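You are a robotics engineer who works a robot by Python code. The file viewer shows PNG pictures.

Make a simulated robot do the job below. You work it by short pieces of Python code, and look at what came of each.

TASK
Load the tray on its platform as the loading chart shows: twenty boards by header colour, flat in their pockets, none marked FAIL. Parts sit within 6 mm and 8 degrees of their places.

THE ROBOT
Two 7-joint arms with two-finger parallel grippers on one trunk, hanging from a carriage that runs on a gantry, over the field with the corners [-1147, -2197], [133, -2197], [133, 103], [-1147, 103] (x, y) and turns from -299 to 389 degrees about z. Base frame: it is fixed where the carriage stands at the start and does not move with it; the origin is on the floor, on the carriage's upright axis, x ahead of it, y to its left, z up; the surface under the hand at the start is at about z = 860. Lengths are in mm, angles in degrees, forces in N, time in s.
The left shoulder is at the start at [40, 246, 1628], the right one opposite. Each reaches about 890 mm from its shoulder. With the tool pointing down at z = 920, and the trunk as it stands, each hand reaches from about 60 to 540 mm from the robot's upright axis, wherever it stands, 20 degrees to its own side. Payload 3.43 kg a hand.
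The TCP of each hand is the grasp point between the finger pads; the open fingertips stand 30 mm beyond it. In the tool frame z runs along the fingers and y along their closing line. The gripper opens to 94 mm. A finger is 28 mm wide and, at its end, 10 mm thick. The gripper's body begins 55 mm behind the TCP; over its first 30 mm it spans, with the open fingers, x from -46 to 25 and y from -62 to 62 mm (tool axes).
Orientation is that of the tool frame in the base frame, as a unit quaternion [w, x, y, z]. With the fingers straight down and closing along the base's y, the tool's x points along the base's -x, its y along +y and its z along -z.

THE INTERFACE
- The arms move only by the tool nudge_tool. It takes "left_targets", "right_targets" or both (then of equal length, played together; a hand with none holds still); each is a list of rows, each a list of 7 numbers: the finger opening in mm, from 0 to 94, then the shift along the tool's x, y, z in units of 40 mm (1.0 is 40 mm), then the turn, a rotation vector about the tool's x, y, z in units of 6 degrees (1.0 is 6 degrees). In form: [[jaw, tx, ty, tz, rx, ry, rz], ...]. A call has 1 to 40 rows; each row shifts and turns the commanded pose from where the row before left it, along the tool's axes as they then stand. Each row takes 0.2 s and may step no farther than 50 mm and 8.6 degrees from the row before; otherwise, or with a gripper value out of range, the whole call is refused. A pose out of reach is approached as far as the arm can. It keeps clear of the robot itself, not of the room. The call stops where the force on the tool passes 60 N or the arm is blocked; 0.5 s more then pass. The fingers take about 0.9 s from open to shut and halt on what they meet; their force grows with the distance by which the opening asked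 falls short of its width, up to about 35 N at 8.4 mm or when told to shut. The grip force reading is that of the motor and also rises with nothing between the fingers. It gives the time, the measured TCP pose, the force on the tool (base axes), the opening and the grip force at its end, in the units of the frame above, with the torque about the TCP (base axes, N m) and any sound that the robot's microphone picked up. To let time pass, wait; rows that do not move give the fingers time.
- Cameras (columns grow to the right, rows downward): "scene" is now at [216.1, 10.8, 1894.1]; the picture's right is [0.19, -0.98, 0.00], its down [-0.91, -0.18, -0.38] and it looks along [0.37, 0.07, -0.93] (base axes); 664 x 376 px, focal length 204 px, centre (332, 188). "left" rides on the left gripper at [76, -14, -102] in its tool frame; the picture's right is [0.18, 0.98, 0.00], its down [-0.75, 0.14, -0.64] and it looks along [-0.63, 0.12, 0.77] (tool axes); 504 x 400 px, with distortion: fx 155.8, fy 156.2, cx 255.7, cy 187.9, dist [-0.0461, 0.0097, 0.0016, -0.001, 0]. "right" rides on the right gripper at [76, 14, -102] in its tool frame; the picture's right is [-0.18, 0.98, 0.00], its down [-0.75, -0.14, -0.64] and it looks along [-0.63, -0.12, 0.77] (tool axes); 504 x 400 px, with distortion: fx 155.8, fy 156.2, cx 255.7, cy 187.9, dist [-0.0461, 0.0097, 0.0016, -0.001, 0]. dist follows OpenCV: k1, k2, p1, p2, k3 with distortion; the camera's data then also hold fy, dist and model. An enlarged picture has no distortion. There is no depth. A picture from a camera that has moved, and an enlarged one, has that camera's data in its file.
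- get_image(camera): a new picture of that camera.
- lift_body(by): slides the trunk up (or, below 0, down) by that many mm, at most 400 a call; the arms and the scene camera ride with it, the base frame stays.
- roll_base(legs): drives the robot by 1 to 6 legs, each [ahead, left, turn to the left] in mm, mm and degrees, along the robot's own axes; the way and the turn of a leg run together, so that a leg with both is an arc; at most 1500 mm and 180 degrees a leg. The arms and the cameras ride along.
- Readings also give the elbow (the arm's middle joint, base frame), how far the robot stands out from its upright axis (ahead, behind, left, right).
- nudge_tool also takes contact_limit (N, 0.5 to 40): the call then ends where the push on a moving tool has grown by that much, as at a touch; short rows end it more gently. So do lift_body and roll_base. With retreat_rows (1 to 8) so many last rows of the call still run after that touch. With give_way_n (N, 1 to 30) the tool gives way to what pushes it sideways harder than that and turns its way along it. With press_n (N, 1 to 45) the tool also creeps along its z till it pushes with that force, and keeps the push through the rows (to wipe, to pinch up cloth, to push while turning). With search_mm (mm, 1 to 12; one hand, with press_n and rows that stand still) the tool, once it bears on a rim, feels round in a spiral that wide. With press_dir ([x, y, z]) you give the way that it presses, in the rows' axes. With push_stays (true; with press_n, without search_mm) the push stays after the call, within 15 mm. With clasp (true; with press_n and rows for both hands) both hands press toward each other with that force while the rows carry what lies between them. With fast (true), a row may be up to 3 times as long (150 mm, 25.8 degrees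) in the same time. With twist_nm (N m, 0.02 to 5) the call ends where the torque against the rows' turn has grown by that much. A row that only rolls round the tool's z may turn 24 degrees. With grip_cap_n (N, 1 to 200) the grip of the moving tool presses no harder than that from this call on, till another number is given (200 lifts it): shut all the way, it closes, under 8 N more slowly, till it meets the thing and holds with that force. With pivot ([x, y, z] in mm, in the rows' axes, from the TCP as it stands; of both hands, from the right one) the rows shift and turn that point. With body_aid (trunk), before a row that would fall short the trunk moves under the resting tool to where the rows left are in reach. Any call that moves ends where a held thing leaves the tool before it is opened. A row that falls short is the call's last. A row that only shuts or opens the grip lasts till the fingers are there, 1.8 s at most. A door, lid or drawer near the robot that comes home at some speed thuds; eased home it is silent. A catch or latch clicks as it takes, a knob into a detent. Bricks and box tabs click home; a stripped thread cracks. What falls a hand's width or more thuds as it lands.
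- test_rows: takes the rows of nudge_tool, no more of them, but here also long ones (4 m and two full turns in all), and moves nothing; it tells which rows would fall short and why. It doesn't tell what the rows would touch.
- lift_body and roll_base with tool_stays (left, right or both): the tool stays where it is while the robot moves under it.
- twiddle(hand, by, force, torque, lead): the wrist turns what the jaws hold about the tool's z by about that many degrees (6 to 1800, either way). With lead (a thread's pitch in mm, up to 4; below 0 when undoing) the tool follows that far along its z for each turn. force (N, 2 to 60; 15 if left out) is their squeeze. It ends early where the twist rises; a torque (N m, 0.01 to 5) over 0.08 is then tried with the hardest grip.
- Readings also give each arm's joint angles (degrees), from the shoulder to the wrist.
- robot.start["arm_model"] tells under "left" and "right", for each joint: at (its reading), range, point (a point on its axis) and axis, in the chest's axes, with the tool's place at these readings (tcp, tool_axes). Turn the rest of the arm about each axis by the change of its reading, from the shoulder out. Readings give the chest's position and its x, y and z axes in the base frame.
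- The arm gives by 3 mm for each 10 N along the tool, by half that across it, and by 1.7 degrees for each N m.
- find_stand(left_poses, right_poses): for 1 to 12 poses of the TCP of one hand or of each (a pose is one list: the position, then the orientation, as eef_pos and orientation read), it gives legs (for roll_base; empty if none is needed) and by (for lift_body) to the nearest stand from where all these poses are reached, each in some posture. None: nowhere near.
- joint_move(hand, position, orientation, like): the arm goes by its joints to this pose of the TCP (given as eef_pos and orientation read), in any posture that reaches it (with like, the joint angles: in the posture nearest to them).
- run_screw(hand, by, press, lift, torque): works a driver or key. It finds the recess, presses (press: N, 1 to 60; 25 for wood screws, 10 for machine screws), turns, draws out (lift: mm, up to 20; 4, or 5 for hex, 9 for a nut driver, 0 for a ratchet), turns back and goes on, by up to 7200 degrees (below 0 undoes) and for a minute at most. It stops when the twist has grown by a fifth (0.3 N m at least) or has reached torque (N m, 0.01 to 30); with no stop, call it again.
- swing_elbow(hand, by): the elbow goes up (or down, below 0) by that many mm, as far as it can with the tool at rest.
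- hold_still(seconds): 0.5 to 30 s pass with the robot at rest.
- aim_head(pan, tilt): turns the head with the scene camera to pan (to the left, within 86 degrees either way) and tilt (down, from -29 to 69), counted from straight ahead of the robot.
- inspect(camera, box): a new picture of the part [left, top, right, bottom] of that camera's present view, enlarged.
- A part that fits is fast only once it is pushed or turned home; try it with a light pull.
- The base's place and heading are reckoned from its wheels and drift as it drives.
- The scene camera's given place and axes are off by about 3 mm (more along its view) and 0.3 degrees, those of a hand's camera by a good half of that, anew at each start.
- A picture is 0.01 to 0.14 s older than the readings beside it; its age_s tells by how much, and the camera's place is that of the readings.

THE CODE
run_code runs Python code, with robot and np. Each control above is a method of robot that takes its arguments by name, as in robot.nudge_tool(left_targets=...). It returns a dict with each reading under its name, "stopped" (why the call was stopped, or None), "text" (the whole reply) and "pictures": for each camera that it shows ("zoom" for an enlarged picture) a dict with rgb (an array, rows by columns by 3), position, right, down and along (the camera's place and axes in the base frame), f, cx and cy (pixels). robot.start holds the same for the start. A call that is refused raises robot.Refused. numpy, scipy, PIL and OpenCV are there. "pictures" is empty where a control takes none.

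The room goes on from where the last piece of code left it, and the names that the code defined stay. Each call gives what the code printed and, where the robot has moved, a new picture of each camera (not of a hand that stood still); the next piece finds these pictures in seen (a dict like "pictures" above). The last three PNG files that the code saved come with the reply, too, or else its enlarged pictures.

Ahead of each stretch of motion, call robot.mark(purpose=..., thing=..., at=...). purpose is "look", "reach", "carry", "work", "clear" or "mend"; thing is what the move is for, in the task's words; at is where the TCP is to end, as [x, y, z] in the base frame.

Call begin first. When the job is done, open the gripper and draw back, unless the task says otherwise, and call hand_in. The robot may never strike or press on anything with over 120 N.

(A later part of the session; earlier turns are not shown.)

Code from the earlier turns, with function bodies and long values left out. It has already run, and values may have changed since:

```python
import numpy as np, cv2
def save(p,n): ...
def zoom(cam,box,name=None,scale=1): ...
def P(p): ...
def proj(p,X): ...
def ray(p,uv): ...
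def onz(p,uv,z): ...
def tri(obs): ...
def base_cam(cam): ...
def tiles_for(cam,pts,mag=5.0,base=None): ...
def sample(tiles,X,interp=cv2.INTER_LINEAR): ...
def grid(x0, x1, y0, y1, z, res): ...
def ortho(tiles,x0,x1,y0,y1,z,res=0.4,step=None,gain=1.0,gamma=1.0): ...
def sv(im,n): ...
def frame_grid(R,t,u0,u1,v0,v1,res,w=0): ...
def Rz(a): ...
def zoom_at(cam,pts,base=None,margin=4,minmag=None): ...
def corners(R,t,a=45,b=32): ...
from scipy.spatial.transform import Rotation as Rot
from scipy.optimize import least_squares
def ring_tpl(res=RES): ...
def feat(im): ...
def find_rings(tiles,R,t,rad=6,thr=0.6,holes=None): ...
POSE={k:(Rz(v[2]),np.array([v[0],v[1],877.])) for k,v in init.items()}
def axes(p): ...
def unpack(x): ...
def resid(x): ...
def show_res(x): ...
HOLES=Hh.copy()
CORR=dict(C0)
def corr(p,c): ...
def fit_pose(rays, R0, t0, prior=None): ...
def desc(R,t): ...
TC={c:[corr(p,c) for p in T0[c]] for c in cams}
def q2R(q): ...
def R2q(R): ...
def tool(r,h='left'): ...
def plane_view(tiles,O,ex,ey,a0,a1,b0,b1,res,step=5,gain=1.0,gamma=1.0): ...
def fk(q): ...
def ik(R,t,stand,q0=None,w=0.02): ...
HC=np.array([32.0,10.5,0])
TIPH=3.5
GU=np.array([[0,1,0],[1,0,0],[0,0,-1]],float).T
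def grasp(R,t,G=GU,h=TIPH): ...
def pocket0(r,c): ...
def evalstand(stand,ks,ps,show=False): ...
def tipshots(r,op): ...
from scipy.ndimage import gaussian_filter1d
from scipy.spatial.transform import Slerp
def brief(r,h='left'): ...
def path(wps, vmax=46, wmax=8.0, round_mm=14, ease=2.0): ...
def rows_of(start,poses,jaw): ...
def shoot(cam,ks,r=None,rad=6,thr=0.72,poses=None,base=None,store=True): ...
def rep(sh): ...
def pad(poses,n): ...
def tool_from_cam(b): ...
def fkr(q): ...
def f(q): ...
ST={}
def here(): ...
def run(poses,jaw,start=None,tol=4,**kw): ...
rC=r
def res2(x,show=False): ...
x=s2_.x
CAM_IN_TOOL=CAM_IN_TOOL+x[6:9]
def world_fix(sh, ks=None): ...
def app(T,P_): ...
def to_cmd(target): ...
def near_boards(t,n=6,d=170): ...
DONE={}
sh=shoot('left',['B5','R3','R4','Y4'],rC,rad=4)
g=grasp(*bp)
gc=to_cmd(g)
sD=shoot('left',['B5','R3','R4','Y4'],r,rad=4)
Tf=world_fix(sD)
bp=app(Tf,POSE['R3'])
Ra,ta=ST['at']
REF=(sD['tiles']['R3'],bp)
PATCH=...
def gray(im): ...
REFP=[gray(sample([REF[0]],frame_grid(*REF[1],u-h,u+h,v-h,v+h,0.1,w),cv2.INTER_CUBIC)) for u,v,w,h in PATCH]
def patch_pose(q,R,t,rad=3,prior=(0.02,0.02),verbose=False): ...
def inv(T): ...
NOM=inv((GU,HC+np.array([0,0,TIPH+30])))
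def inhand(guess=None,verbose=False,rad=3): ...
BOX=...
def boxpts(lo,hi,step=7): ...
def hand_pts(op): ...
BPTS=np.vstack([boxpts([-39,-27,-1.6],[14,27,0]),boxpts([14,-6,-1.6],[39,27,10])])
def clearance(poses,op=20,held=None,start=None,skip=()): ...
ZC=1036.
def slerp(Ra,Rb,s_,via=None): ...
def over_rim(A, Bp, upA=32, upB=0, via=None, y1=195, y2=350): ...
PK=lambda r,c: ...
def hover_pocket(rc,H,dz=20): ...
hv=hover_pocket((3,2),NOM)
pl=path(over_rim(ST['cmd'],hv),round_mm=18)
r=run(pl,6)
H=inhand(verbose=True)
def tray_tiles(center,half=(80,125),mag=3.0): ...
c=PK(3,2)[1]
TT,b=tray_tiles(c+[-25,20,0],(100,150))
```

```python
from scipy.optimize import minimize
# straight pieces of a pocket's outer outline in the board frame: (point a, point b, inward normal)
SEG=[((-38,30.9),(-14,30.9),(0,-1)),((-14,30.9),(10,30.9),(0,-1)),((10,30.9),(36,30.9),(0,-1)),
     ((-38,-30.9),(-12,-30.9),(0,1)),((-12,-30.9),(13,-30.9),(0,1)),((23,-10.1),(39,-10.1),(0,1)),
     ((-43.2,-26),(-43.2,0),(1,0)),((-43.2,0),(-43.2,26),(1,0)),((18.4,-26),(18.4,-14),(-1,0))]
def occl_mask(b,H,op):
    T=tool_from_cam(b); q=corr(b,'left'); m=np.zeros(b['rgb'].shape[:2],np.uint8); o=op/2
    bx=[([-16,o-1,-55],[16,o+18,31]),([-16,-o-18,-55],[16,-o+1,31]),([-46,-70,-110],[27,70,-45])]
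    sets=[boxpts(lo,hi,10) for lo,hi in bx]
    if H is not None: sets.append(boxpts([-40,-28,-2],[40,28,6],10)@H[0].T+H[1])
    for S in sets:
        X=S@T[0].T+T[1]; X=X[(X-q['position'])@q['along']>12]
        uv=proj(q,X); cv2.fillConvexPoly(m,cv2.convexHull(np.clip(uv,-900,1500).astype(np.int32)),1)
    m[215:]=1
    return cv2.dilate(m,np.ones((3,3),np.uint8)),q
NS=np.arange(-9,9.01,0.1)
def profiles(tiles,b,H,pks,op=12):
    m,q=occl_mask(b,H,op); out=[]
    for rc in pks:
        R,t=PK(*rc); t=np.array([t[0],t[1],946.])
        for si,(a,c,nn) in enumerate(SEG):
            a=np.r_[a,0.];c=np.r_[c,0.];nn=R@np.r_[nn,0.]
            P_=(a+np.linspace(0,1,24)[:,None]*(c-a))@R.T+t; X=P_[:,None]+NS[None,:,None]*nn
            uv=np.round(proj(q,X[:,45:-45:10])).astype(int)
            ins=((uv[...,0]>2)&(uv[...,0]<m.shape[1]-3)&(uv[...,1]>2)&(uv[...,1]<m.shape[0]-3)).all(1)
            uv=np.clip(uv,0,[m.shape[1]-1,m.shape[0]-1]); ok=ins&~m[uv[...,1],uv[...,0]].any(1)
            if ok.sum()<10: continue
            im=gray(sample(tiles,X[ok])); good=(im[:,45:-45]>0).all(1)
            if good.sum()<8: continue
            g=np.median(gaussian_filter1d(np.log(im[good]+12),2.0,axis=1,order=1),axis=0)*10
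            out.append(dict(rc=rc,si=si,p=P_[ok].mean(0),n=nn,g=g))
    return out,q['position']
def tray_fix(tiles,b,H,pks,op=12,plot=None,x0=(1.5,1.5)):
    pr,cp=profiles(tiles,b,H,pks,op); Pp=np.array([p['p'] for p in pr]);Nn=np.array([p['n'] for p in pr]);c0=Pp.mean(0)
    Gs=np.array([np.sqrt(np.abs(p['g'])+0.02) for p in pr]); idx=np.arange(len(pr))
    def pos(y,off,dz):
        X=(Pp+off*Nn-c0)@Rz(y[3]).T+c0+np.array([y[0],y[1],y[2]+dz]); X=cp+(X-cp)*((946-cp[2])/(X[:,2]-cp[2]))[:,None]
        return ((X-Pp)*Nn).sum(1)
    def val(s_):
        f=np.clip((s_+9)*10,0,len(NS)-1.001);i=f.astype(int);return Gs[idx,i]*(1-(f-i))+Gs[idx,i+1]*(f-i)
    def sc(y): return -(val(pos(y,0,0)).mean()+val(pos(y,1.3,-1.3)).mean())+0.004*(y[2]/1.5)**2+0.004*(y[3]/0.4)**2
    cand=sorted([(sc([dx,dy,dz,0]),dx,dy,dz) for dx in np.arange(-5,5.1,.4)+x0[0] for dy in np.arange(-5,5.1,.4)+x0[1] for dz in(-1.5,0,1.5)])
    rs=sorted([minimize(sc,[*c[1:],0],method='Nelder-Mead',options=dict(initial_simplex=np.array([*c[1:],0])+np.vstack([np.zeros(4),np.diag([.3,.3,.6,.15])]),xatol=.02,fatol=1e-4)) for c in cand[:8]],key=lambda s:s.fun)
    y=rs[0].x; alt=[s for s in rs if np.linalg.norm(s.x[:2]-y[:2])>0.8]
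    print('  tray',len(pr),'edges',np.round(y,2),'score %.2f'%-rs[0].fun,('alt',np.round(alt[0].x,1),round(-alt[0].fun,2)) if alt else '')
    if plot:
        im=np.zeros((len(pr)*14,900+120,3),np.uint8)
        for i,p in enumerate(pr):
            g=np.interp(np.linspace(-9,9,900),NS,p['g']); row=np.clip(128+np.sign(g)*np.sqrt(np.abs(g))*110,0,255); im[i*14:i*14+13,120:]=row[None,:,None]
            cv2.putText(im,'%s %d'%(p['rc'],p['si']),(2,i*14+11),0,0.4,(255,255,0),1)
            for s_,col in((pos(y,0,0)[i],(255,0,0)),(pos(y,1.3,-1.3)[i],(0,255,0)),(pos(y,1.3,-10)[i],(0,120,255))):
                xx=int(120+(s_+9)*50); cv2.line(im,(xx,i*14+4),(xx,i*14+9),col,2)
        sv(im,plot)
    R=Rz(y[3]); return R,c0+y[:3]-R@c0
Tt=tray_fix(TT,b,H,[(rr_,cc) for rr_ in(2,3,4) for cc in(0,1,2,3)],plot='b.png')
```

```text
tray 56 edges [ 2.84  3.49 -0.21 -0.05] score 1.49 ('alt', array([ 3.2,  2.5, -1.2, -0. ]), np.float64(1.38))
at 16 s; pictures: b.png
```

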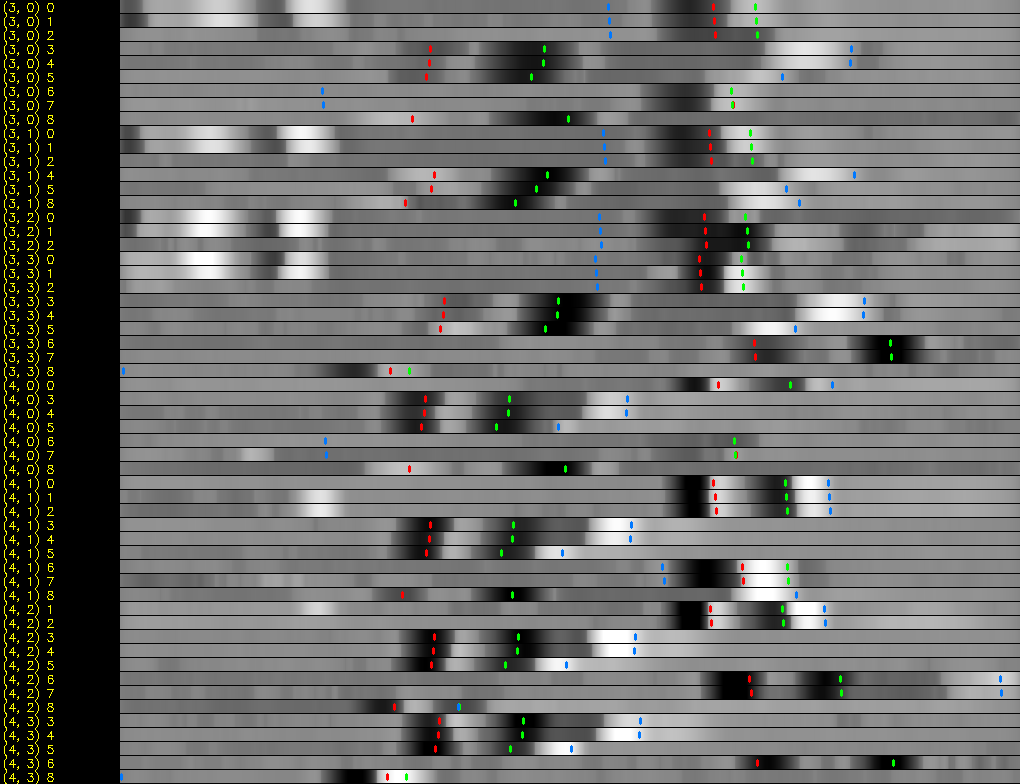

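```python
SEG=[((-38,31.1),(-14,31.1),(0,-1)),((-14,31.1),(10,31.1),(0,-1)),((10,31.1),(36,31.1),(0,-1)),
     ((-38,-31.1),(-12,-31.1),(0,1)),((-12,-31.1),(13,-31.1),(0,1)),((23,-10.2),(39,-10.2),(0,1)),
     ((-43.5,-26),(-43.5,0),(1,0)),((-43.5,0),(-43.5,26),(1,0)),((18.7,-26),(18.7,-14),(-1,0))]
ALLP=[(rr_,cc) for rr_ in range(5) for cc in range(4)]
def around(rc): return [(a,c) for a,c in ALLP if -1<=a-rc[0]<=2 and abs(c-rc[1])<=1]
Tt=tray_fix(TT,b,H,around((3,2)))
def place_pose(rc,H,Tt,gap=0.6):
    R,t=app(Tt,PK(*rc)); ztop=app(Tt,(np.eye(3),np.array([*PK(*rc)[1][:2],946.])))[1][2]
    Rg,tg=app((R,t),inv(H))
    low=min((Rg@np.array([x_,y_,30.])+tg)[2] for x_ in(-14,14) for y_ in(-16,16))
    tg=tg+[0,0,max(ztop+gap-low,ztop-9+1.6+0.3-t[2])]
    return Rg,tg
def rel_pocket(bp,rc,Tt):
    R,t=app(Tt,PK(*rc)); d=R.T@(bp[1]-t); a=np.degrees(Rot.from_matrix(R.T@bp[0]).as_rotvec())
    print('  board in pocket',rc,'du %.1f dv %.1f, top %.1f under the tray face, turn'%(d[0],d[1],4.4-d[2]),np.round(a,1)); return d,a
ST['at']=tool_from_cam(b)
g=place_pose((3,2),H,Tt); print(g[1]); gc=to_cmd(g)
robot.mark(purpose='carry',thing='red board',at=[float(v) for v in g[1]])
r=run(path([ST['cmd'],(gc[0],gc[1]+[0,0,11]),gc],vmax=8,round_mm=2),6,contact_limit=6,tol=6)
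H2=inhand(H); c=PK(3,2)[1]; TT,b=tray_tiles(c+[-30,20,0],(85,120)); Tt=tray_fix(TT,b,H2,around((3,2)))
rel_pocket(app(tool_from_cam(b),H2),(3,2),Tt)
sv(np.asarray(zoom_at('left',corners(*app(Tt,PK(3,2)),55,40),b)['rgb']).astype('uint8'),'a.png')
```

```text
tray 40 edges [ 2.73  3.44 -0.5  -0.  ] score 1.72 
[527.65 526.14 976.24]
t=17.5 n=5 at [525.7 526.2 974.7] err [ 1.4  1.4 -1.7] [ 0.   0.2 -0.5] open 11.2 grip 21.1 F [-0.3, 1.0, 0.3] q [2, 2, 48, 93, 1, -97, -39] elb [240, 298, 1147]  ["left joints allow a turn about the tool's z of: [190.0, -270.0]"]
  tool in board [31.86 10.33 33.96] turn [-0.37 -0.25 -0.01]
  tray 35 edges [ 1.55  3.67 -0.96  0.03] score 1.73 
  board in pocket (3, 2) du -0.1 dv 0.9, top 4.4 under the tray face, turn [ 0.  -0.1 -0.3]
at 17 s; pictures: scene, left, a.png
```

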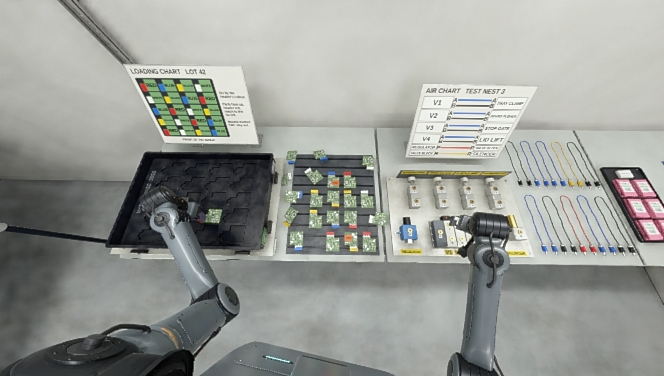

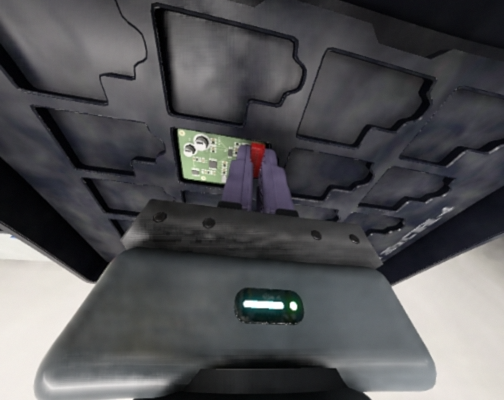

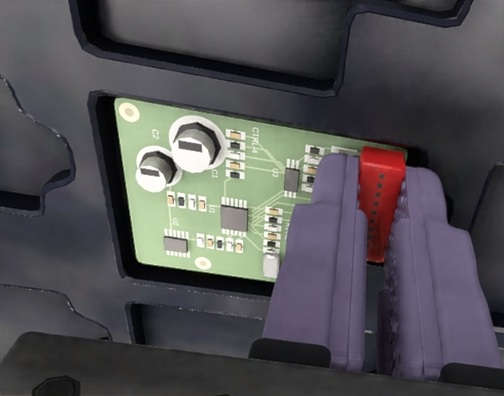

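```python
def release(k,rc,H,op=20):
    robot.mark(purpose='clear',thing=THING(k),at=[float(v) for v in ST['cmd'][1]])
    r=run([ST['cmd']],op,tol=6)
    g=(H[0],H[1]+H[0]@np.array([0,0,-3.0])); H3=inhand(g,rad=4)
    c=PK(*rc)[1]; TT,b=tray_tiles(c+[-30,20,0],(85,120)); Tt=tray_fix(TT,b,H,around(rc),op=op)
    ST['at']=tool_from_cam(b)
    d,a=rel_pocket(app(tool_from_cam(b),H3),rc,Tt); DONE[k]=(rc,d,a)
    sv(np.asarray(zoom_at('left',corners(*app(Tt,PK(*rc)),55,40),b)['rgb']).astype('uint8'),'placed.png')
    return d,a
THING=lambda k:{'R':'red','B':'blue','Y':'yellow','W':'white'}[k[0]]+' board'
release('R3',(3,2),H2)
```

```text
t=18.2 n=1 at [526.6 524.  974.1] err [ 2.3 -0.8 -2.3] [-0.1  0.2 -0. ] open 20.0 grip 0.2 F [0.1, -0.4, 1.0] q [2, 2, 48, 93, 1, -97, -39] elb [240, 298, 1147]  ["left joints allow a turn about the tool's z of: [190.0, -270.0]"]
  tool in board [31.9  10.39 37.  ] turn [-0.17 -0.47 -0.01]
  tray 33 edges [ 2.44  1.35 -1.4   0.03] score 1.71 
  board in pocket (3, 2) du -0.1 dv 0.5, top 7.4 under the tray face, turn [-0.1  0.2  0.2]
at 18 s; pictures: scene, left, placed.png
```

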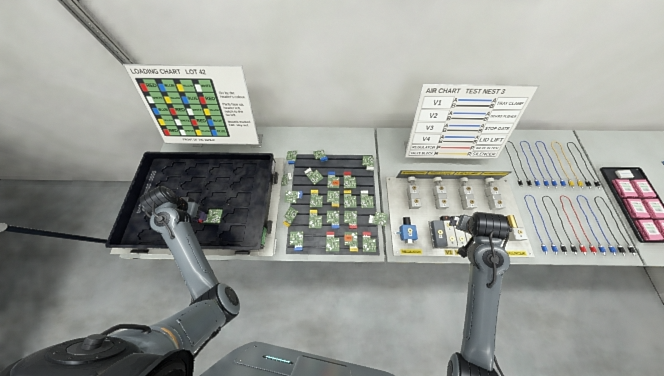

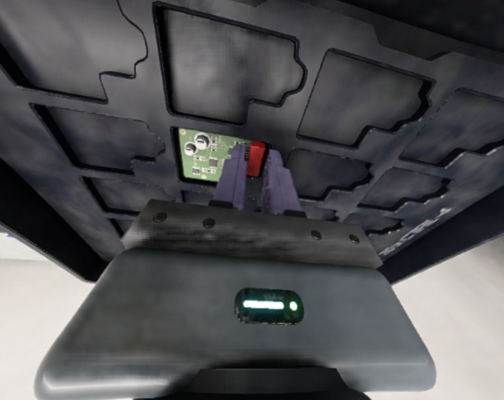

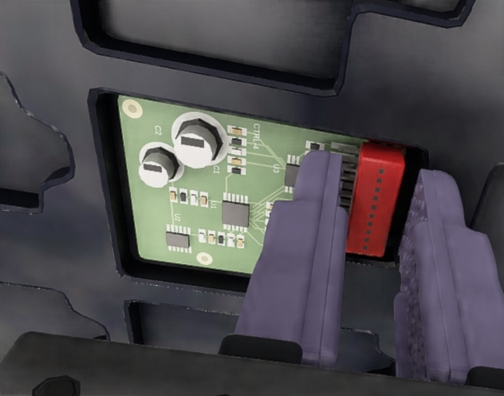

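```python
TIPH=3.8; NOM=inv((GU,HC+np.array([0,0,TIPH+30])))
LOG=[]
def checked(pl,jaw,op,held=None,minc=8,skip=(),start=None):
    start=start or ST['cmd']
    cl=clearance(pl,op,held,start,skip=skip); tx=robot.test_rows(left_targets=rows_of(start,pl,jaw))['text']
    if cl[0][0]<minc or not tx.startswith('every row is in reach'): raise RuntimeError('not run: %s %s'%(cl,tx))
    return cl
def to_board(k,op=20,up=26,via=None,g=None,minc=8,y1=185,upB=0):
    g=g or grasp(*POSE[k],h=TIPH); hv=(g[0],g[1]-g[0][:,2]*up)
    wps=over_rim(hv,ST['cmd'],upA=upB,upB=24,via=via,y1=y1,y2=320)[::-1]
    pl=path(wps,round_mm=16); jaw=np.interp(np.arange(len(pl)),[2,5],[ST['r']['left_opening'],op]) if abs(op-ST['r']['left_opening'])>=3 else ST.get('op',20)
    checked(pl[2:],np.broadcast_to(jaw,len(pl))[2:],op,minc=minc,start=pl[1]) 
    robot.mark(purpose='reach',thing=THING(k),at=[float(v) for v in g[1]])
    r=run(pl,jaw,tol=7); ST['op']=float(np.broadcast_to(jaw,len(pl))[-1]); return r
def see_board(k,flat=True,rad=6):
    b=base_cam('left'); ST['at']=tool_from_cam(b); R,t=POSE[k]
    q=corr(zoom_at('left',corners(R,t,50,36),b,margin=2),'left'); ST['q']=q
    bp=patch_pose(q,R,t,rad=rad,prior=(0.02,0.25 if flat else 0.02))
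    if bp is None: raise RuntimeError('board not found')
    print('  seen',k,desc(*bp),'shift',np.round(bp[1]-t,1)); 
    if flat: 
        hc=bp[0]@HC+bp[1]; R2=Rz(np.degrees(np.arctan2(bp[0][1,0],bp[0][0,0]))); bp=(R2,hc-R2@HC)
    return bp
def down_and_grip(k,g,jaw=6,guess=None):
    gc=to_cmd(g); ax=-gc[0][:,2]
    robot.mark(purpose='reach',thing=THING(k),at=[float(v) for v in g[1]])
    r=run(path([ST['cmd'],(gc[0],gc[1]+ax*13),gc],vmax=9,round_mm=3),ST['op'],contact_limit=6,tol=7)
    if r['stopped']: raise RuntimeError('touch on the way down')
    Hb=inhand(guess,rad=4)
    off=inv(Hb)[1]-inv(guess or NOM)[1]
    if np.abs(off).max()>2.8: raise RuntimeError('off by %s'%off)
    r=run([ST['cmd']],jaw,tol=7); ST['op']=jaw
    if not (10<r['left_opening']<13 or 28<r['left_opening']<32): raise RuntimeError('odd grip')
    return inhand(Hb,rad=4)
def carry(k,rc,H,via=None,upA=30,y1=195,minc=8,pre=None):
    hv=hover_pocket(rc,H,19); A=ST['cmd']
    wps=([A]+pre[:-1] if pre else [])+over_rim(pre[-1] if pre else A,hv,upA=0 if pre else upA,via=via,y1=y1)
    pl=path(wps,round_mm=8 if pre else 16)
    checked(pl,ST['op'],12,H,minc=minc,skip=[('board','bench')])
    robot.mark(purpose='carry',thing=THING(k),at=[float(v) for v in hv[1]-[0,0,18]])
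    return run(pl,ST['op'],tol=7)
def look_tray(rc,H,op=12):
    c=PK(*rc)[1]; TT,b=tray_tiles(c+[-20,20,0],(95,130)); ST['at']=tool_from_cam(b)
    return tray_fix(TT,b,H,around(rc),op=op,x0=ST.get('x0',(1.5,1.5))),b
def insert(k,rc,H,gap=0.6):
    H=inhand(H); Tt,b=look_tray(rc,H,ST['r']['left_opening'])
    g=place_pose(rc,H,Tt,gap); gc=to_cmd(g)
    robot.mark(purpose='carry',thing=THING(k),at=[float(v) for v in g[1]])
    r=run(path([ST['cmd'],(gc[0],gc[1]+[0,0,10]),gc],vmax=8,round_mm=2),ST['op'],contact_limit=6,tol=8)
    H2=inhand(H); Tt,b=look_tray(rc,H2,ST['r']['left_opening']); d,a=rel_pocket(app(tool_from_cam(b),H2),rc,Tt)
    sv(np.asarray(zoom_at('left',corners(*app(Tt,PK(*rc)),55,40),b)['rgb']).astype('uint8'),'placed.png')
    if max(abs(d[0]),abs(d[1]))>2.8 or 4.4-d[2]<0.8 or np.abs(a).max()>2.5: raise RuntimeError('not well in the pocket')
    return H2
def finish(k,rc,H,op=20):
    d,a=release(k,rc,H,op); ST['op']=op
    if abs(4.4-d[2]-7.4)>1.2 or np.abs(a[:2]).max()>1.5: raise RuntimeError('not flat')
def cycle(k,rc):
    print('==',k,rc); to_board(k); bp=see_board(k); H=down_and_grip(k,grasp(*bp,h=TIPH)); carry(k,rc,H); H=insert(k,rc,H); finish(k,rc,H)
_run=run
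def run(poses,jaw,start=None,tol=4,**kw):
    import io,contextlib
    buf=io.StringIO()
    try:
        with contextlib.redirect_stdout(buf): r=_run(poses,jaw,start,tol,**kw)
    finally:
        import re; print(re.sub(r'\["left joints allow[^"]*"\]','',buf.getvalue()),end='')
    return r
ST['op']=20
cycle('R4',(4,0))
```

```text
== R4 (4, 0)
t=21.7 n=15 at [478.6   6.3 935.2] err [-1.9 -2.2 -1.9] [ 0.2 -0.1 -0.1] open 20.2 grip 0.0 F [0.4, 0.3, 0.2] q [-1, 0, -27, 93, -24, -92, -27] elb [214, 249, 1142]  
  seen R4 t [449.3  -2.7 876.3] yaw 0.2 pitch(header down) 0.0 roll -0.1 shift [ 0.7 -0.5 -0.9]
t=23.2 n=5 at [481.6   8.8 910.3] err [-1.5 -1.4 -1.7] [-0.1 -0.2 -0.1] open 20.2 grip 0.0 F [-0.1, 0.8, -0.1] q [0, 1, -28, 89, -24, -87, -27] elb [223, 250, 1145]  
  tool in board [32.12 11.19 33.93] turn [-0.27 -0.08 -0.02]
t=24.7 n=1 at [480.6   9.5 909.9] err [-2.5 -0.7 -2.1] [-0.1  0.  -0.2] open 10.6 grip 20.2 F [0.1, -0.1, -0.3] q [0, 0, -27, 88, -24, -87, -27] elb [221, 253, 1145]  
  tool in board [32.14 11.3  33.88] turn [-0.28  0.38  0.04]
Traceback (most recent call last):
  File "code34", line 69, in <module>
    cycle('R4',(4,0))
    ~~~~~^^^^^^^^^^^^
  File "code34", line 58, in cycle
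    print('==',k,rc); to_board(k); bp=see_board(k); H=down_and_grip(k,grasp(*bp,h=TIPH)); carry(k,rc,H); H=insert(k,rc,H); finish(k,rc,H)
                                                                                          ~~~~~^^^^^^^^
  File "code34", line 39, in carry
    checked(pl,ST['op'],12,H,minc=minc,skip=[('board','bench')])
    ~~~~~~~^^^^^^^^^^^^^^^^^^^^^^^^^^^^^^^^^^^^^^^^^^^^^^^^^^^^^
  File "code34", line 6, in checked
    if cl[0][0]<minc or not tx.startswith('every row is in reach'): raise RuntimeError('not run: %s %s'%(cl,tx))
                                                                    ^^^^^^^^^^^^^^^^^^^^^^^^^^^^^^^^^^^^^^^^^^^^
RuntimeError: not run: [(5.6, ('board', 'rimN')), (13.0, ('board', 'tray')), (18.3, ('finger', 'tray'))] every row is in reach
at 25 s; pictures: scene, left, 243_zoom.png, 247_zoom.png, 251_zoom.png
```

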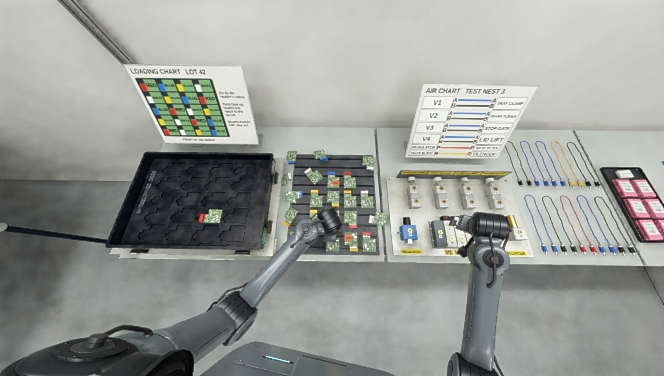

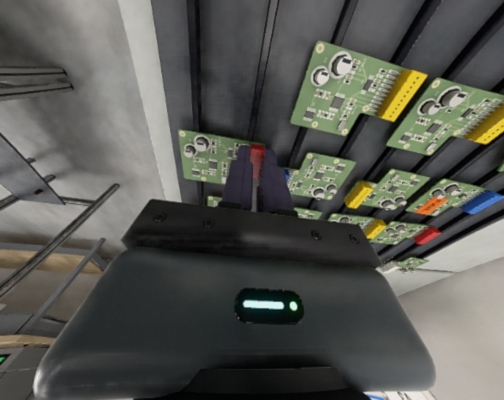

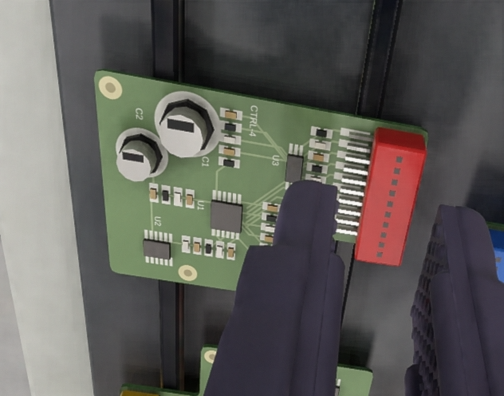

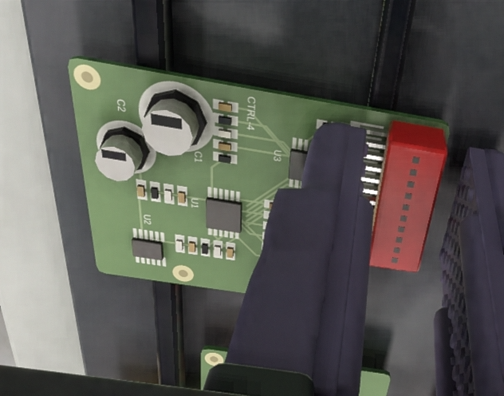

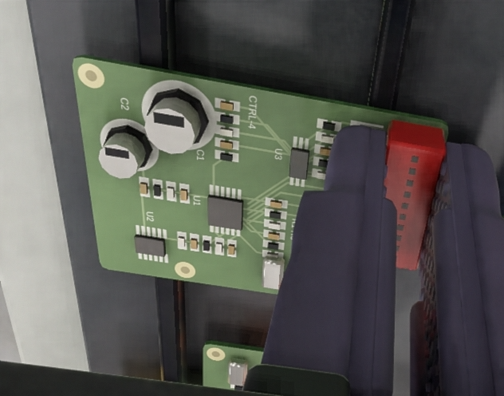

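```python
def over_rim(A,Bp,upA=32,upB=0,via=None,y1=195,y2=350):
    a=A[1]+[0,0,upA]; b=Bp[1]+[0,0,upB]
    def at(y):
        s_=np.clip((y-a[1])/(b[1]-a[1]),0,1); return np.array([a[0]+s_*(b[0]-a[0]),a[1]+s_*(b[1]-a[1]),ZC])
    p1=at(y1);p2=at(b[1]-45); P_=[a,p1,p2,b]; d=np.r_[0,np.cumsum([np.linalg.norm(P_[i+1]-P_[i]) for i in range(3)])]; d/=d[-1]
    return ([A] if upA else [])+[(slerp(A[0],Bp[0],s_,via),p) for s_,p in zip(d,P_)]+([Bp] if upB else [])
H=inhand(); carry('R4',(4,0),H); H=insert('R4',(4,0),H); finish('R4',(4,0),H)
```

```text
tool in board [32.15 11.3  33.88] turn [-0.28  0.38  0.04]
t=29.0 n=20 at [456.2 733.9 994.9] err [2.3 0.3 0.5] [ 0.2  0.1 -0.3] open 10.6 grip 20.4 F [-0.5, 0.1, 0.0] q [8, 23, 69, 69, 5, -94, -66] elb [283, 414, 1189]  
  tool in board [32.12 11.35 34.  ] turn [-0.25  0.31  0.06]
  tray 12 edges [ 1.95  4.76 -0.83 -0.05] score 1.88 ('alt', array([ 2.3,  3.9, -1.5, -0. ]), np.float64(1.79))
t=31.0 n=5 at [456.6 738.  974.3] err [ 3.   0.1 -1.1] [ 0.3  0.1 -0.1] open 10.6 grip 20.6 F [2.9, -0.1, 2.5] q [9, 24, 69, 64, 5, -90, -66] elb [288, 418, 1192]  
  tool in board [32.11 11.36 34.03] turn [-0.24  0.29  0.06]
  tray 10 edges [ 1.96  4.43 -1.17 -0.01] score 1.84 ('alt', array([ 1.4,  6.4,  0. , -0.1]), np.float64(1.59))
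  board in pocket (4, 0) du 0.1 dv -0.9, top 4.6 under the tray face, turn [-0.  -0.1  0.2]
t=32.2 n=1 at [455.4 737.4 974. ] err [ 1.8 -0.6 -1.4] [-0.2 -0.  -0.3] open 19.5 grip 0.1 F [1.9, -0.4, 1.7] q [9, 24, 69, 64, 5, -90, -66] elb [284, 417, 1194]  
  tool in board [29.13 11.64 37.25] turn [-0.28  0.61 -0.63]
  tray 9 edges [-0.37 -3.38 -0.61 -0.3 ] score 1.12 ('alt', array([-0.4,  5. , -0.6, -0.3]), np.float64(1.12))
  board in pocket (4, 0) du 10.3 dv -2.0, top 8.6 under the tray face, turn [-0.1  0.1  1. ]
at 32 s; pictures: scene, left, placed.png
```

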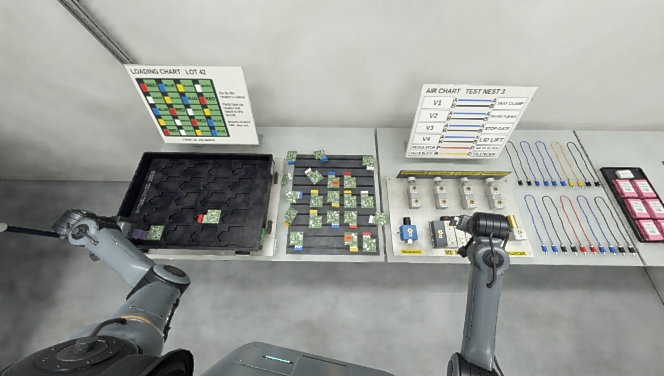

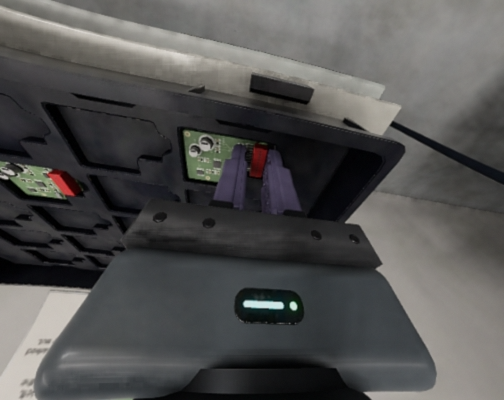

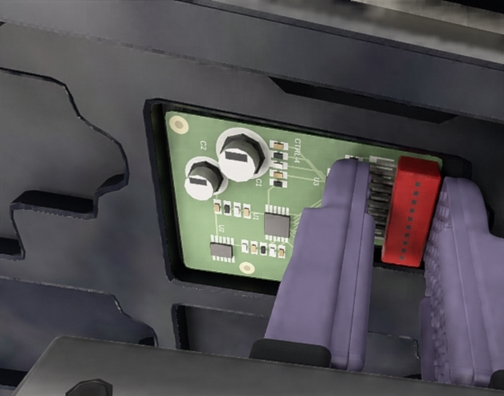

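```python
def around(rc): return [(a,c) for a,c in ALLP if -2<=a-rc[0]<=2 and abs(c-rc[1])<=(2 if rc[1] in(0,3) else 1)]
def look_tray(rc,H,op=12,plot=None):
    c=PK(*rc)[1]; lo=np.array([max(425,c[0]-115),max(335,c[1]-(260 if rc[1]==0 else 155))]); hi=np.array([min(785,c[0]+(180 if rc[0]==4 else 110)),min(760,c[1]+(260 if rc[1]==3 else 155))])
    TT,b=tray_tiles((lo+hi)/2,(hi-lo)/2); ST['at']=tool_from_cam(b)
    return tray_fix(TT,b,H,around(rc),op=op,x0=ST.get('x0',(2.0,3.2)),plot=plot),b
H3=inhand((H[0],H[1]+H[0]@np.array([3,0,-3.0])))
Tt,b=look_tray((4,0),H3,20,plot='b.png'); d,a=rel_pocket(app(tool_from_cam(b),H3),(4,0),Tt); DONE['R4']=((4,0),d,a)
def release(k,rc,H,op=20):
    robot.mark(purpose='clear',thing=THING(k),at=[float(v) for v in ST['cmd'][1]])
    r=run([ST['cmd']],op,tol=8)
    g=(H[0],H[1]+H[0]@np.array([0,0,-3.5])); H3=inhand(g,rad=5)
    Tt,b=look_tray(rc,H3,op)
    d,a=rel_pocket(app(tool_from_cam(b),H3),rc,Tt); DONE[k]=(rc,d,a)
    sv(np.asarray(zoom_at('left',corners(*app(Tt,PK(*rc)),55,40),b)['rgb']).astype('uint8'),'placed_%s.png'%k)
    return d,a
```

```text
tool in board [29.11 11.63 37.25] turn [-0.28  0.6  -0.63]
  tray 17 edges [-0.63  1.08 -0.93 -0.48] score 1.01 ('alt', array([-0.4,  2. , -1.2, -0.5]), np.float64(1.0))
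  board in pocket (4, 0) du 5.7 dv -1.6, top 8.2 under the tray face, turn [-0.1  0.1  1.2]
at 32 s; pictures: b.png
```

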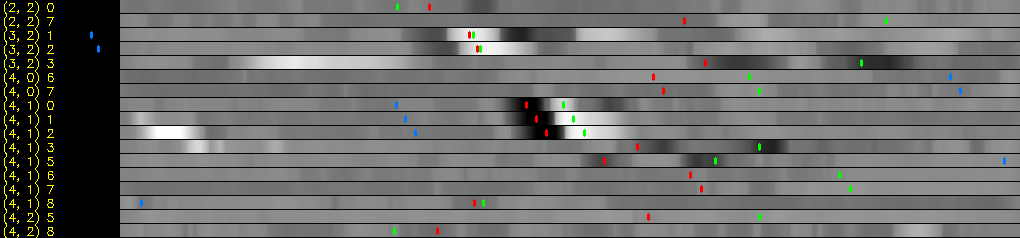

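```python
TT,b=tray_tiles([520,640],(120,200))
im1=ortho(TT,380,620,440,860,946,0.35,10,gain=1.3,gamma=.8)
bs=base_cam('scene'); TS=[corr(p,'scene') for p in tiles_for('scene',grid(370,830,220,880,946,10).reshape(-1,3),6,bs)]
im2=ortho(TS,370,830,220,880,946,0.55,50,gain=1.5,gamma=.7)
def draw_pockets(im,x1,y1,res,T=None):
    for rc in ALLP:
        R,t=PK(*rc)
        if T is not None: R,t=app(T,(R,t))
        for a,c,_ in SEG:
            A=R@np.r_[a,0]+t;C=R@np.r_[c,0]+t
            cv2.line(im,(int((y1-A[1])/res),int((x1-A[0])/res)),(int((y1-C[1])/res),int((x1-C[0])/res)),(0,255,0),1)
draw_pockets(im1,620,860,0.35);draw_pockets(im2,830,880,0.55)
sv(im1,'a.png');sv(im2,'b.png')
```

```text
at 32 s; pictures: a.png, b.png
```

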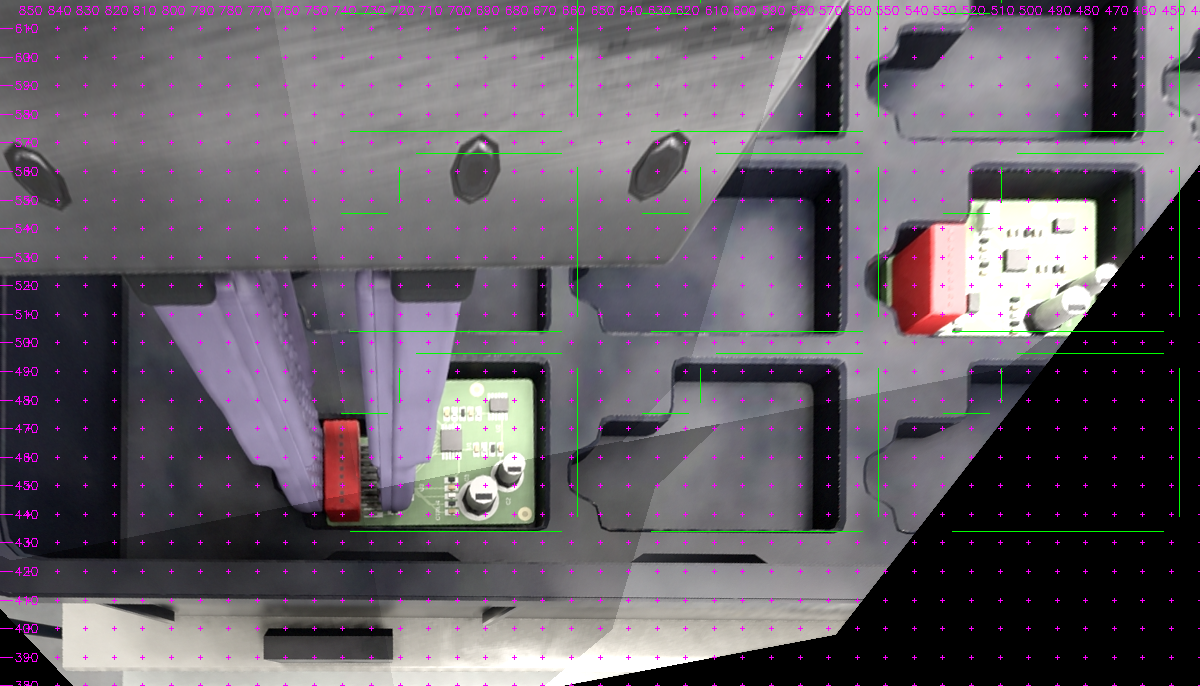

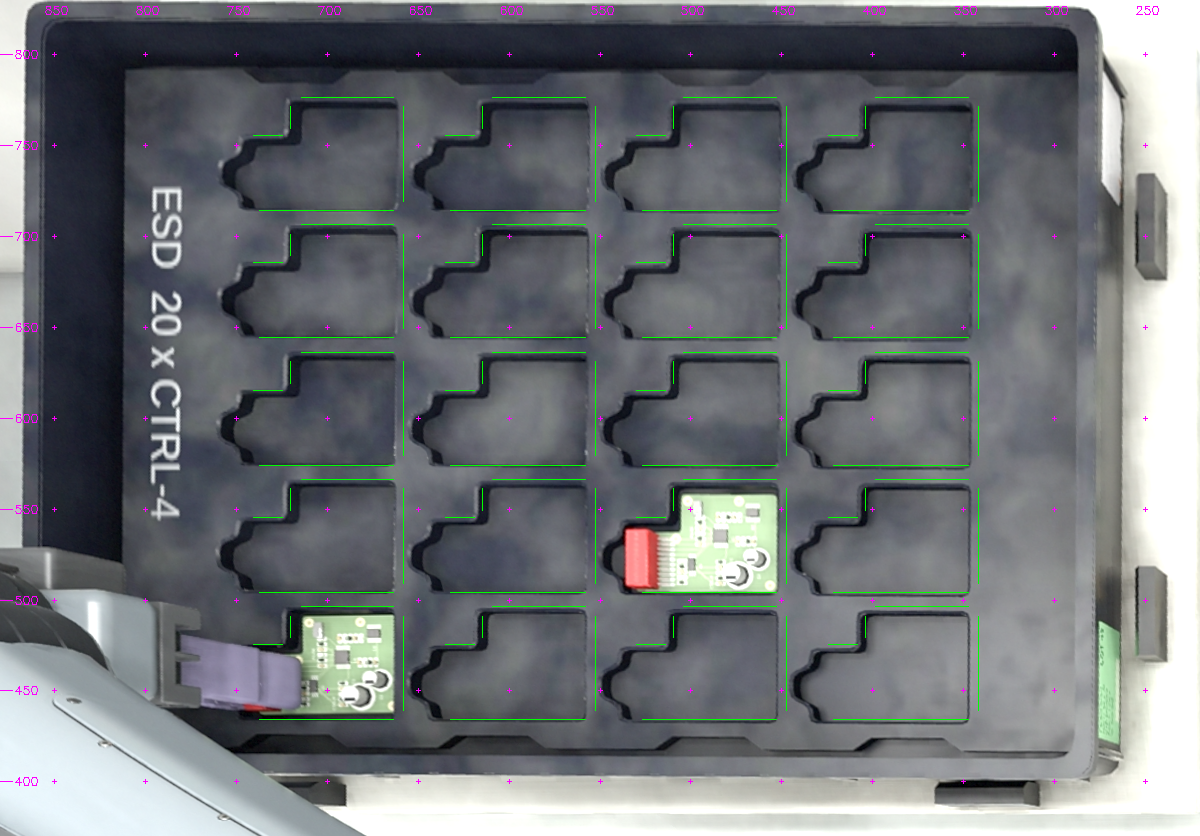

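```python
ims=[]
for box in ((380,540,235,400),(380,450,660,870),(660,830,235,400)):
    x0,x1,y0,y1=box
    a=ortho(TC['scene'],x0,x1,y0,y1,930,0.3,10,gain=1.2,gamma=.7); c=ortho(TS,x0,x1,y0,y1,930,0.3,10,gain=1.2,gamma=.7)
    ims.append(np.hstack([a,c]))
W=max(i.shape[1] for i in ims); sv(np.vstack([np.pad(i,((0,4),(0,W-i.shape[1]),(0,0))) for i in ims[:2]]),'a.png')
shs=shoot('scene',['B5','R5','Y4','Y1','Y3','W4','R1','W2','W3'],None,rad=4,base=bs,store=False); rep(shs)
def tray_fix_scene(tiles,x0=(0,0),plot=None):
    global occl_mask
    om=occl_mask
    occl_mask=lambda b,H,op:(np.zeros(b['rgb'].shape[:2],np.uint8),corr(b,'scene'))
    try: return tray_fix(tiles[0],tiles[1],None,[p for p in ALLP if p!=(4,0)],x0=x0,plot=plot)
    finally: occl_mask=om
Tn=tray_fix_scene((TS,bs),(0,3))
ST['x0']=(0,8); Tt,b=look_tray((4,0),H3,20); d,a=rel_pocket(app(tool_from_cam(b),H3),(4,0),Tt); DONE['R4']=((4,0),d,a)
sv(np.asarray(zoom('scene',[90,140,200,262])['rgb']).astype('uint8'),'b.png')
```

```text
B5 0(0.97):0.1,-0.2 1(0.99):0.1,-0.3 2(0.96):0.1,-0.3
   R5 0(0.97):0.1,-0.0 1(0.99):0.1,0.1 2(0.98):0.1,0.1 3(0.78):-0.1,-0.1
   Y4 0(0.95):0.1,-0.2 1(0.98):0.0,-0.2 2(0.96):0.1,-0.2 3(0.84):0.0,-0.1
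   Y1 0(0.96):-0.0,-0.2 1(0.97):-0.1,-0.2 2(0.95):-0.2,-0.2 3(0.82):-0.1,-0.3
   Y3 0(0.94):0.0,-0.1 1(0.97):-0.1,-0.0 2(0.96):-0.1,-0.0 3(0.84):0.0,-0.1
   W4 0(0.95):-0.1,-0.1 1(0.98):-0.1,-0.0 2(0.96):-0.0,-0.0 3(0.84):-0.0,-0.1
   R1 0(0.95):-0.0,-0.1 1(0.98):-0.1,-0.1 2(0.95):-0.1,-0.1 3(0.82):-0.0,0.0
   W2 0(0.93):-0.1,-0.2 1(0.98):-0.1,-0.2 2(0.94):-0.2,-0.2 3(0.85):-0.1,-0.2
   W3 0(0.95):-0.2,-0.1 1(0.97):-0.2,-0.1 2(0.95):-0.2,-0.1 3(0.82):-0.1,0.0
  tray 171 edges [-1.5   3.16  0.7  -0.34] score 1.14 
  tray 17 edges [-0.61  5.57 -0.95 -0.49] score 1.00 ('alt', array([-0.6,  6.4, -1. , -0.5]), np.float64(1.0))
  board in pocket (4, 0) du 1.2 dv -1.6, top 8.2 under the tray face, turn [-0.1  0.1  1.2]
at 32 s; pictures: a.png, b.png
```

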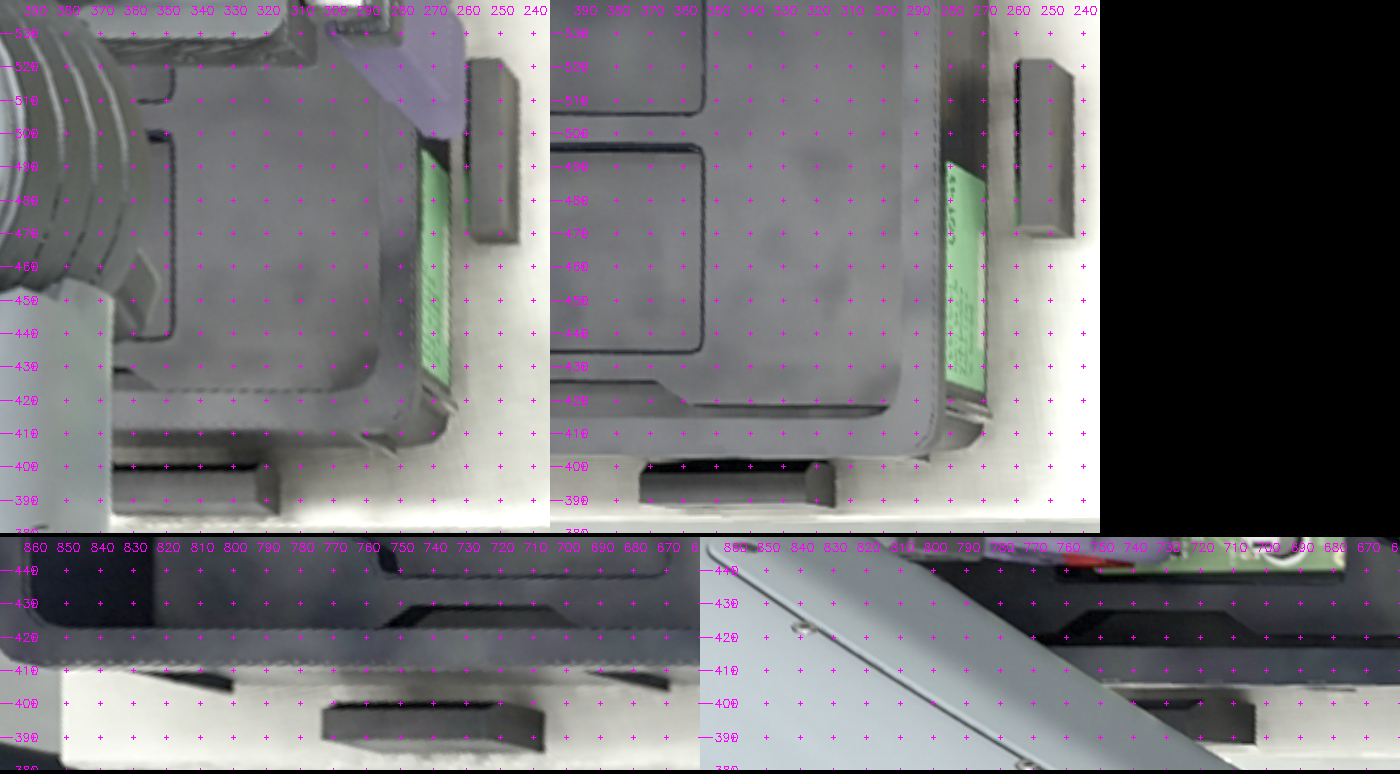

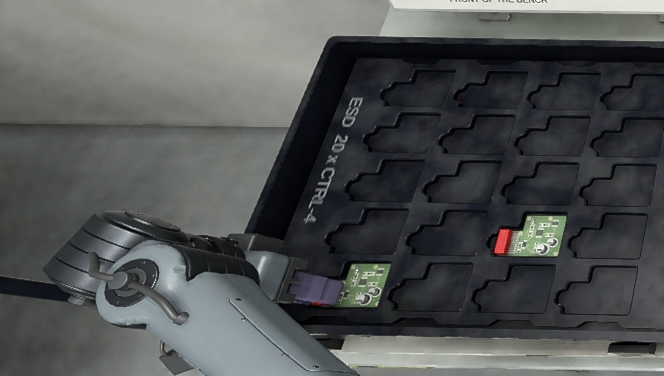

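```python
cT=np.array([605.2,543.5,946]); TRAY=(Rz(-0.25),cT+[-1.0,4.2,0]-Rz(-0.25)@cT)
PK=lambda r,c: app(TRAY,pocket0(r,c))
for kk in('rimR','rimN','rimF','rimL','tray'):
    lo,hi=BOX[kk]; BOX[kk]=([lo[0]-2,lo[1]+4,lo[2]],[hi[0],hi[1]+4,hi[2]])
ST['x0']=(1.8,3.2)
Tt,b=look_tray((4,0),H3,20,plot='b.png'); d,a=rel_pocket(app(tool_from_cam(b),H3),(4,0),Tt); DONE['R4']=((4,0),d,a)
Tn=tray_fix_scene((TS,bs),(0,0))
```

```text
tray 17 edges [ 0.7   4.13 -1.37 -0.09] score 1.62 ('alt', array([ 0.4,  7.7, -0.8, -0.2]), np.float64(1.45))
  board in pocket (4, 0) du -2.0 dv -1.7, top 7.8 under the tray face, turn [-0.1  0.1  1. ]
  tray 171 edges [-0.41 -0.92  0.58 -0.09] score 1.16
at 32 s; pictures: b.png
```

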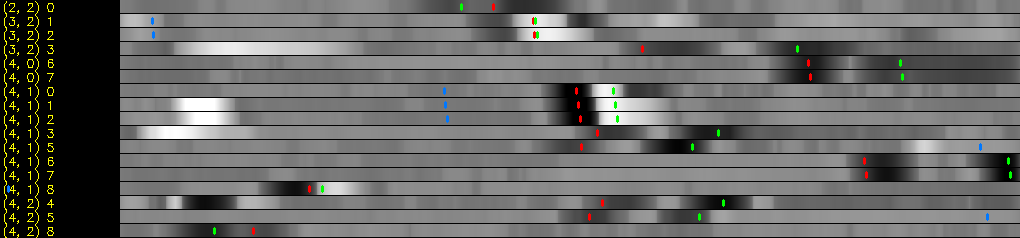

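```python
NS=np.arange(-14,14.01,0.1)
def profiles(tiles,b,H,pks,op=12):
    m,q=occl_mask(b,H,op); out=[]
    for rc in pks:
        R,t=PK(*rc); t=np.array([t[0],t[1],946.])
        for si,(a,c,nn) in enumerate(SEG):
            a=np.r_[a,0.];c=np.r_[c,0.];nn=R@np.r_[nn,0.]
            P_=(a+np.linspace(0,1,24)[:,None]*(c-a))@R.T+t; X=P_[:,None]+NS[None,:,None]*nn
            Xs=X[:,110:-110:10]+np.array([*ST['x0'],0])
            if ((Xs-q['position'])@q['along']).min()<20: continue
            uv=np.round(proj(q,Xs)).astype(int)
            ins=((uv[...,0]>2)&(uv[...,0]<m.shape[1]-3)&(uv[...,1]>2)&(uv[...,1]<m.shape[0]-3)).all(1)
            uv=np.clip(uv,0,[m.shape[1]-1,m.shape[0]-1]); ok=ins&~m[uv[...,1],uv[...,0]].any(1)
            if ok.sum()<8: continue
            im=gray(sample(tiles,X[ok])); good=(im[:,80:-80]>0).all(1)
            if good.sum()<7: continue
            g=np.median(gaussian_filter1d(np.log(im[good]+12),2.0,axis=1,order=1),axis=0)*10
            out.append(dict(rc=rc,si=si,p=P_[ok].mean(0),n=nn,g=g))
    return out,q['position']
def tray_fix(tiles,b,H,pks,op=12,plot=None,x0=(1.5,1.5)):
    pr,cp=profiles(tiles,b,H,pks,op); Pp=np.array([p['p'] for p in pr]);Nn=np.array([p['n'] for p in pr])
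    c0=np.array([cp[0]+40,cp[1],946.]) if cp[2]<1300 else Pp.mean(0)
    Gs=np.array([np.sqrt(np.minimum(np.abs(p['g']),1.5)+0.02) for p in pr]); idx=np.arange(len(pr))
    w=(np.linalg.norm(Pp-cp,axis=1)/(cp[2]-946))**-1.5; w/=w.sum()
    def pos(y,off,dz):
        X=(Pp+off*Nn-c0)@Rz(y[3]).T+c0+np.array([y[0],y[1],y[2]+dz]); X=cp+(X-cp)*((946-cp[2])/(X[:,2]-cp[2]))[:,None]
        return ((X-Pp)*Nn).sum(1)
    def val(s_):
        f=np.clip((s_+14)*10,0,len(NS)-1.001);i=f.astype(int);return Gs[idx,i]*(1-(f-i))+Gs[idx,i+1]*(f-i)
    def sc(y): return -(val(pos(y,0,0))@w+val(pos(y,1.45,-1.4))@w)+0.004*((y[2]+.6)/1.5)**2+0.004*(y[3]/0.4)**2
    cand=sorted([(sc([dx,dy,dz,0]),dx,dy,dz) for dx in np.arange(-6,6.1,.4)+x0[0] for dy in np.arange(-6,6.1,.4)+x0[1] for dz in(-2.4,-1.2,0,1.2)])
    rs=sorted([minimize(sc,[*c[1:],0],method='Nelder-Mead',options=dict(initial_simplex=np.array([*c[1:],0])+np.vstack([np.zeros(4),np.diag([.3,.3,.6,.15])]),xatol=.02,fatol=1e-4)) for c in cand[:10]],key=lambda s:s.fun)
    y=rs[0].x; alt=[s for s in rs if np.linalg.norm(s.x[:2]-y[:2])>0.8]
    print('  tray',len(pr),'edges',np.round(y,2),'score %.2f'%-rs[0].fun,('alt',np.round(alt[0].x,1),float(round(-alt[0].fun,2))) if alt else '')
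    ST['score']=-rs[0].fun
    if plot:
        im=np.zeros((len(pr)*14,1120+120,3),np.uint8)
        for i,p in enumerate(pr):
            g=np.interp(np.linspace(-14,14,1120),NS,p['g']); row=np.clip(128+np.sign(g)*np.sqrt(np.abs(g))*110,0,255); im[i*14:i*14+13,120:]=row[None,:,None]
            cv2.putText(im,'%s %d'%(p['rc'],p['si']),(2,i*14+11),0,0.4,(255,255,0),1)
            for s_,col in((pos(y,0,0)[i],(255,0,0)),(pos(y,1.45,-1.4)[i],(0,255,0)),(pos(y,1.45,-9)[i],(0,120,255))):
                xx=int(120+(s_+14)*40); cv2.line(im,(xx,i*14+4),(xx,i*14+9),col,2)
        sv(im,plot)
    R=Rz(y[3]); return R,c0+y[:3]-R@c0
Tt,b=look_tray((4,0),H3,20); rel_pocket(app(tool_from_cam(b),H3),(4,0),Tt)
def tip_gap(b,Tt,rc):
    R,t=tool_from_cam(b); z=app(Tt,(np.eye(3),np.array([*PK(*rc)[1][:2],946.])))[1][2]
    return min((R@np.array([x_,y_,30.])+t)[2] for x_ in(-14,14) for y_ in(-16,16))-z
def insert(k,rc,H,gap=2.0):
    H=inhand(H); Tt,b=look_tray(rc,H,ST['r']['left_opening'])
    if ST['score']<1.3: raise RuntimeError('poor tray fit')
    g=place_pose(rc,H,Tt,gap); gc=to_cmd(g)
    robot.mark(purpose='carry',thing=THING(k),at=[float(v) for v in g[1]])
    r=run(path([ST['cmd'],(gc[0],gc[1]+[0,0,10]),gc],vmax=8,round_mm=2),ST['op'],contact_limit=6,tol=8)
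    H2=inhand(H); Tt,b=look_tray(rc,H2,ST['r']['left_opening']); d,a=rel_pocket(app(tool_from_cam(b),H2),rc,Tt)
    ST['gap']=tip_gap(b,Tt,rc); print('  tips over the tray %.1f'%ST['gap'])
    if max(abs(d[0]),abs(d[1]))>2.8 or 4.4-d[2]<0.3 or np.abs(a).max()>2.5 or ST['gap']<-0.1 or np.linalg.norm(r['left_ft_force'])>2.5:
        sv(np.asarray(zoom_at('left',corners(*app(Tt,PK(*rc)),55,40),b)['rgb']).astype('uint8'),'placed.png'); raise RuntimeError('check before release')
    return H2
TIPH=4.4; NOM=inv((GU,HC+np.array([0,0,TIPH+30])))
cycle('B4',(4,3))
```

```text
tray 15 edges [ 0.74  5.57 -0.5  -0.23] score 1.67 ('alt', array([ 1.9,  3. , -2.4, -0.1]), 1.52)
  board in pocket (4, 0) du -3.2 dv -1.9, top 8.7 under the tray face, turn [-0.1  0.1  1.2]
== B4 (4, 3)
Traceback (most recent call last):
  File "code40", line 61, in <module>
    cycle('B4',(4,3))
    ~~~~~^^^^^^^^^^^^
  File "code34", line 58, in cycle
    print('==',k,rc); to_board(k); bp=see_board(k); H=down_and_grip(k,grasp(*bp,h=TIPH)); carry(k,rc,H); H=insert(k,rc,H); finish(k,rc,H)
                      ~~~~~~~~^^^
  File "code34", line 12, in to_board
    checked(pl[2:],np.broadcast_to(jaw,len(pl))[2:],op,minc=minc,start=pl[1])
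    ~~~~~~~^^^^^^^^^^^^^^^^^^^^^^^^^^^^^^^^^^^^^^^^^^^^^^^^^^^^^^^^^^^^^^^^^^
  File "code34", line 6, in checked
    if cl[0][0]<minc or not tx.startswith('every row is in reach'): raise RuntimeError('not run: %s %s'%(cl,tx))
                                                                    ^^^^^^^^^^^^^^^^^^^^^^^^^^^^^^^^^^^^^^^^^^^^
RuntimeError: not run: [(25.9, ('finger', 'rimR')), (28.5, ('finger', 'rimN')), (38.1, ('finger', 'tray'))] left hand would fall short: row 10, 11, 12, 13, 14, 15, 16 (row 10: joint 5, 7 at its end (1 is at the shoulder); short by 35.0 mm and 4.0 degrees; another posture of the arm reaches the last pose; with body_aid the robot looks for a place from which the rows are in reach)
at 32 s; pictures: scene, 334_zoom.png, 335_zoom.png, 336_zoom.png
```

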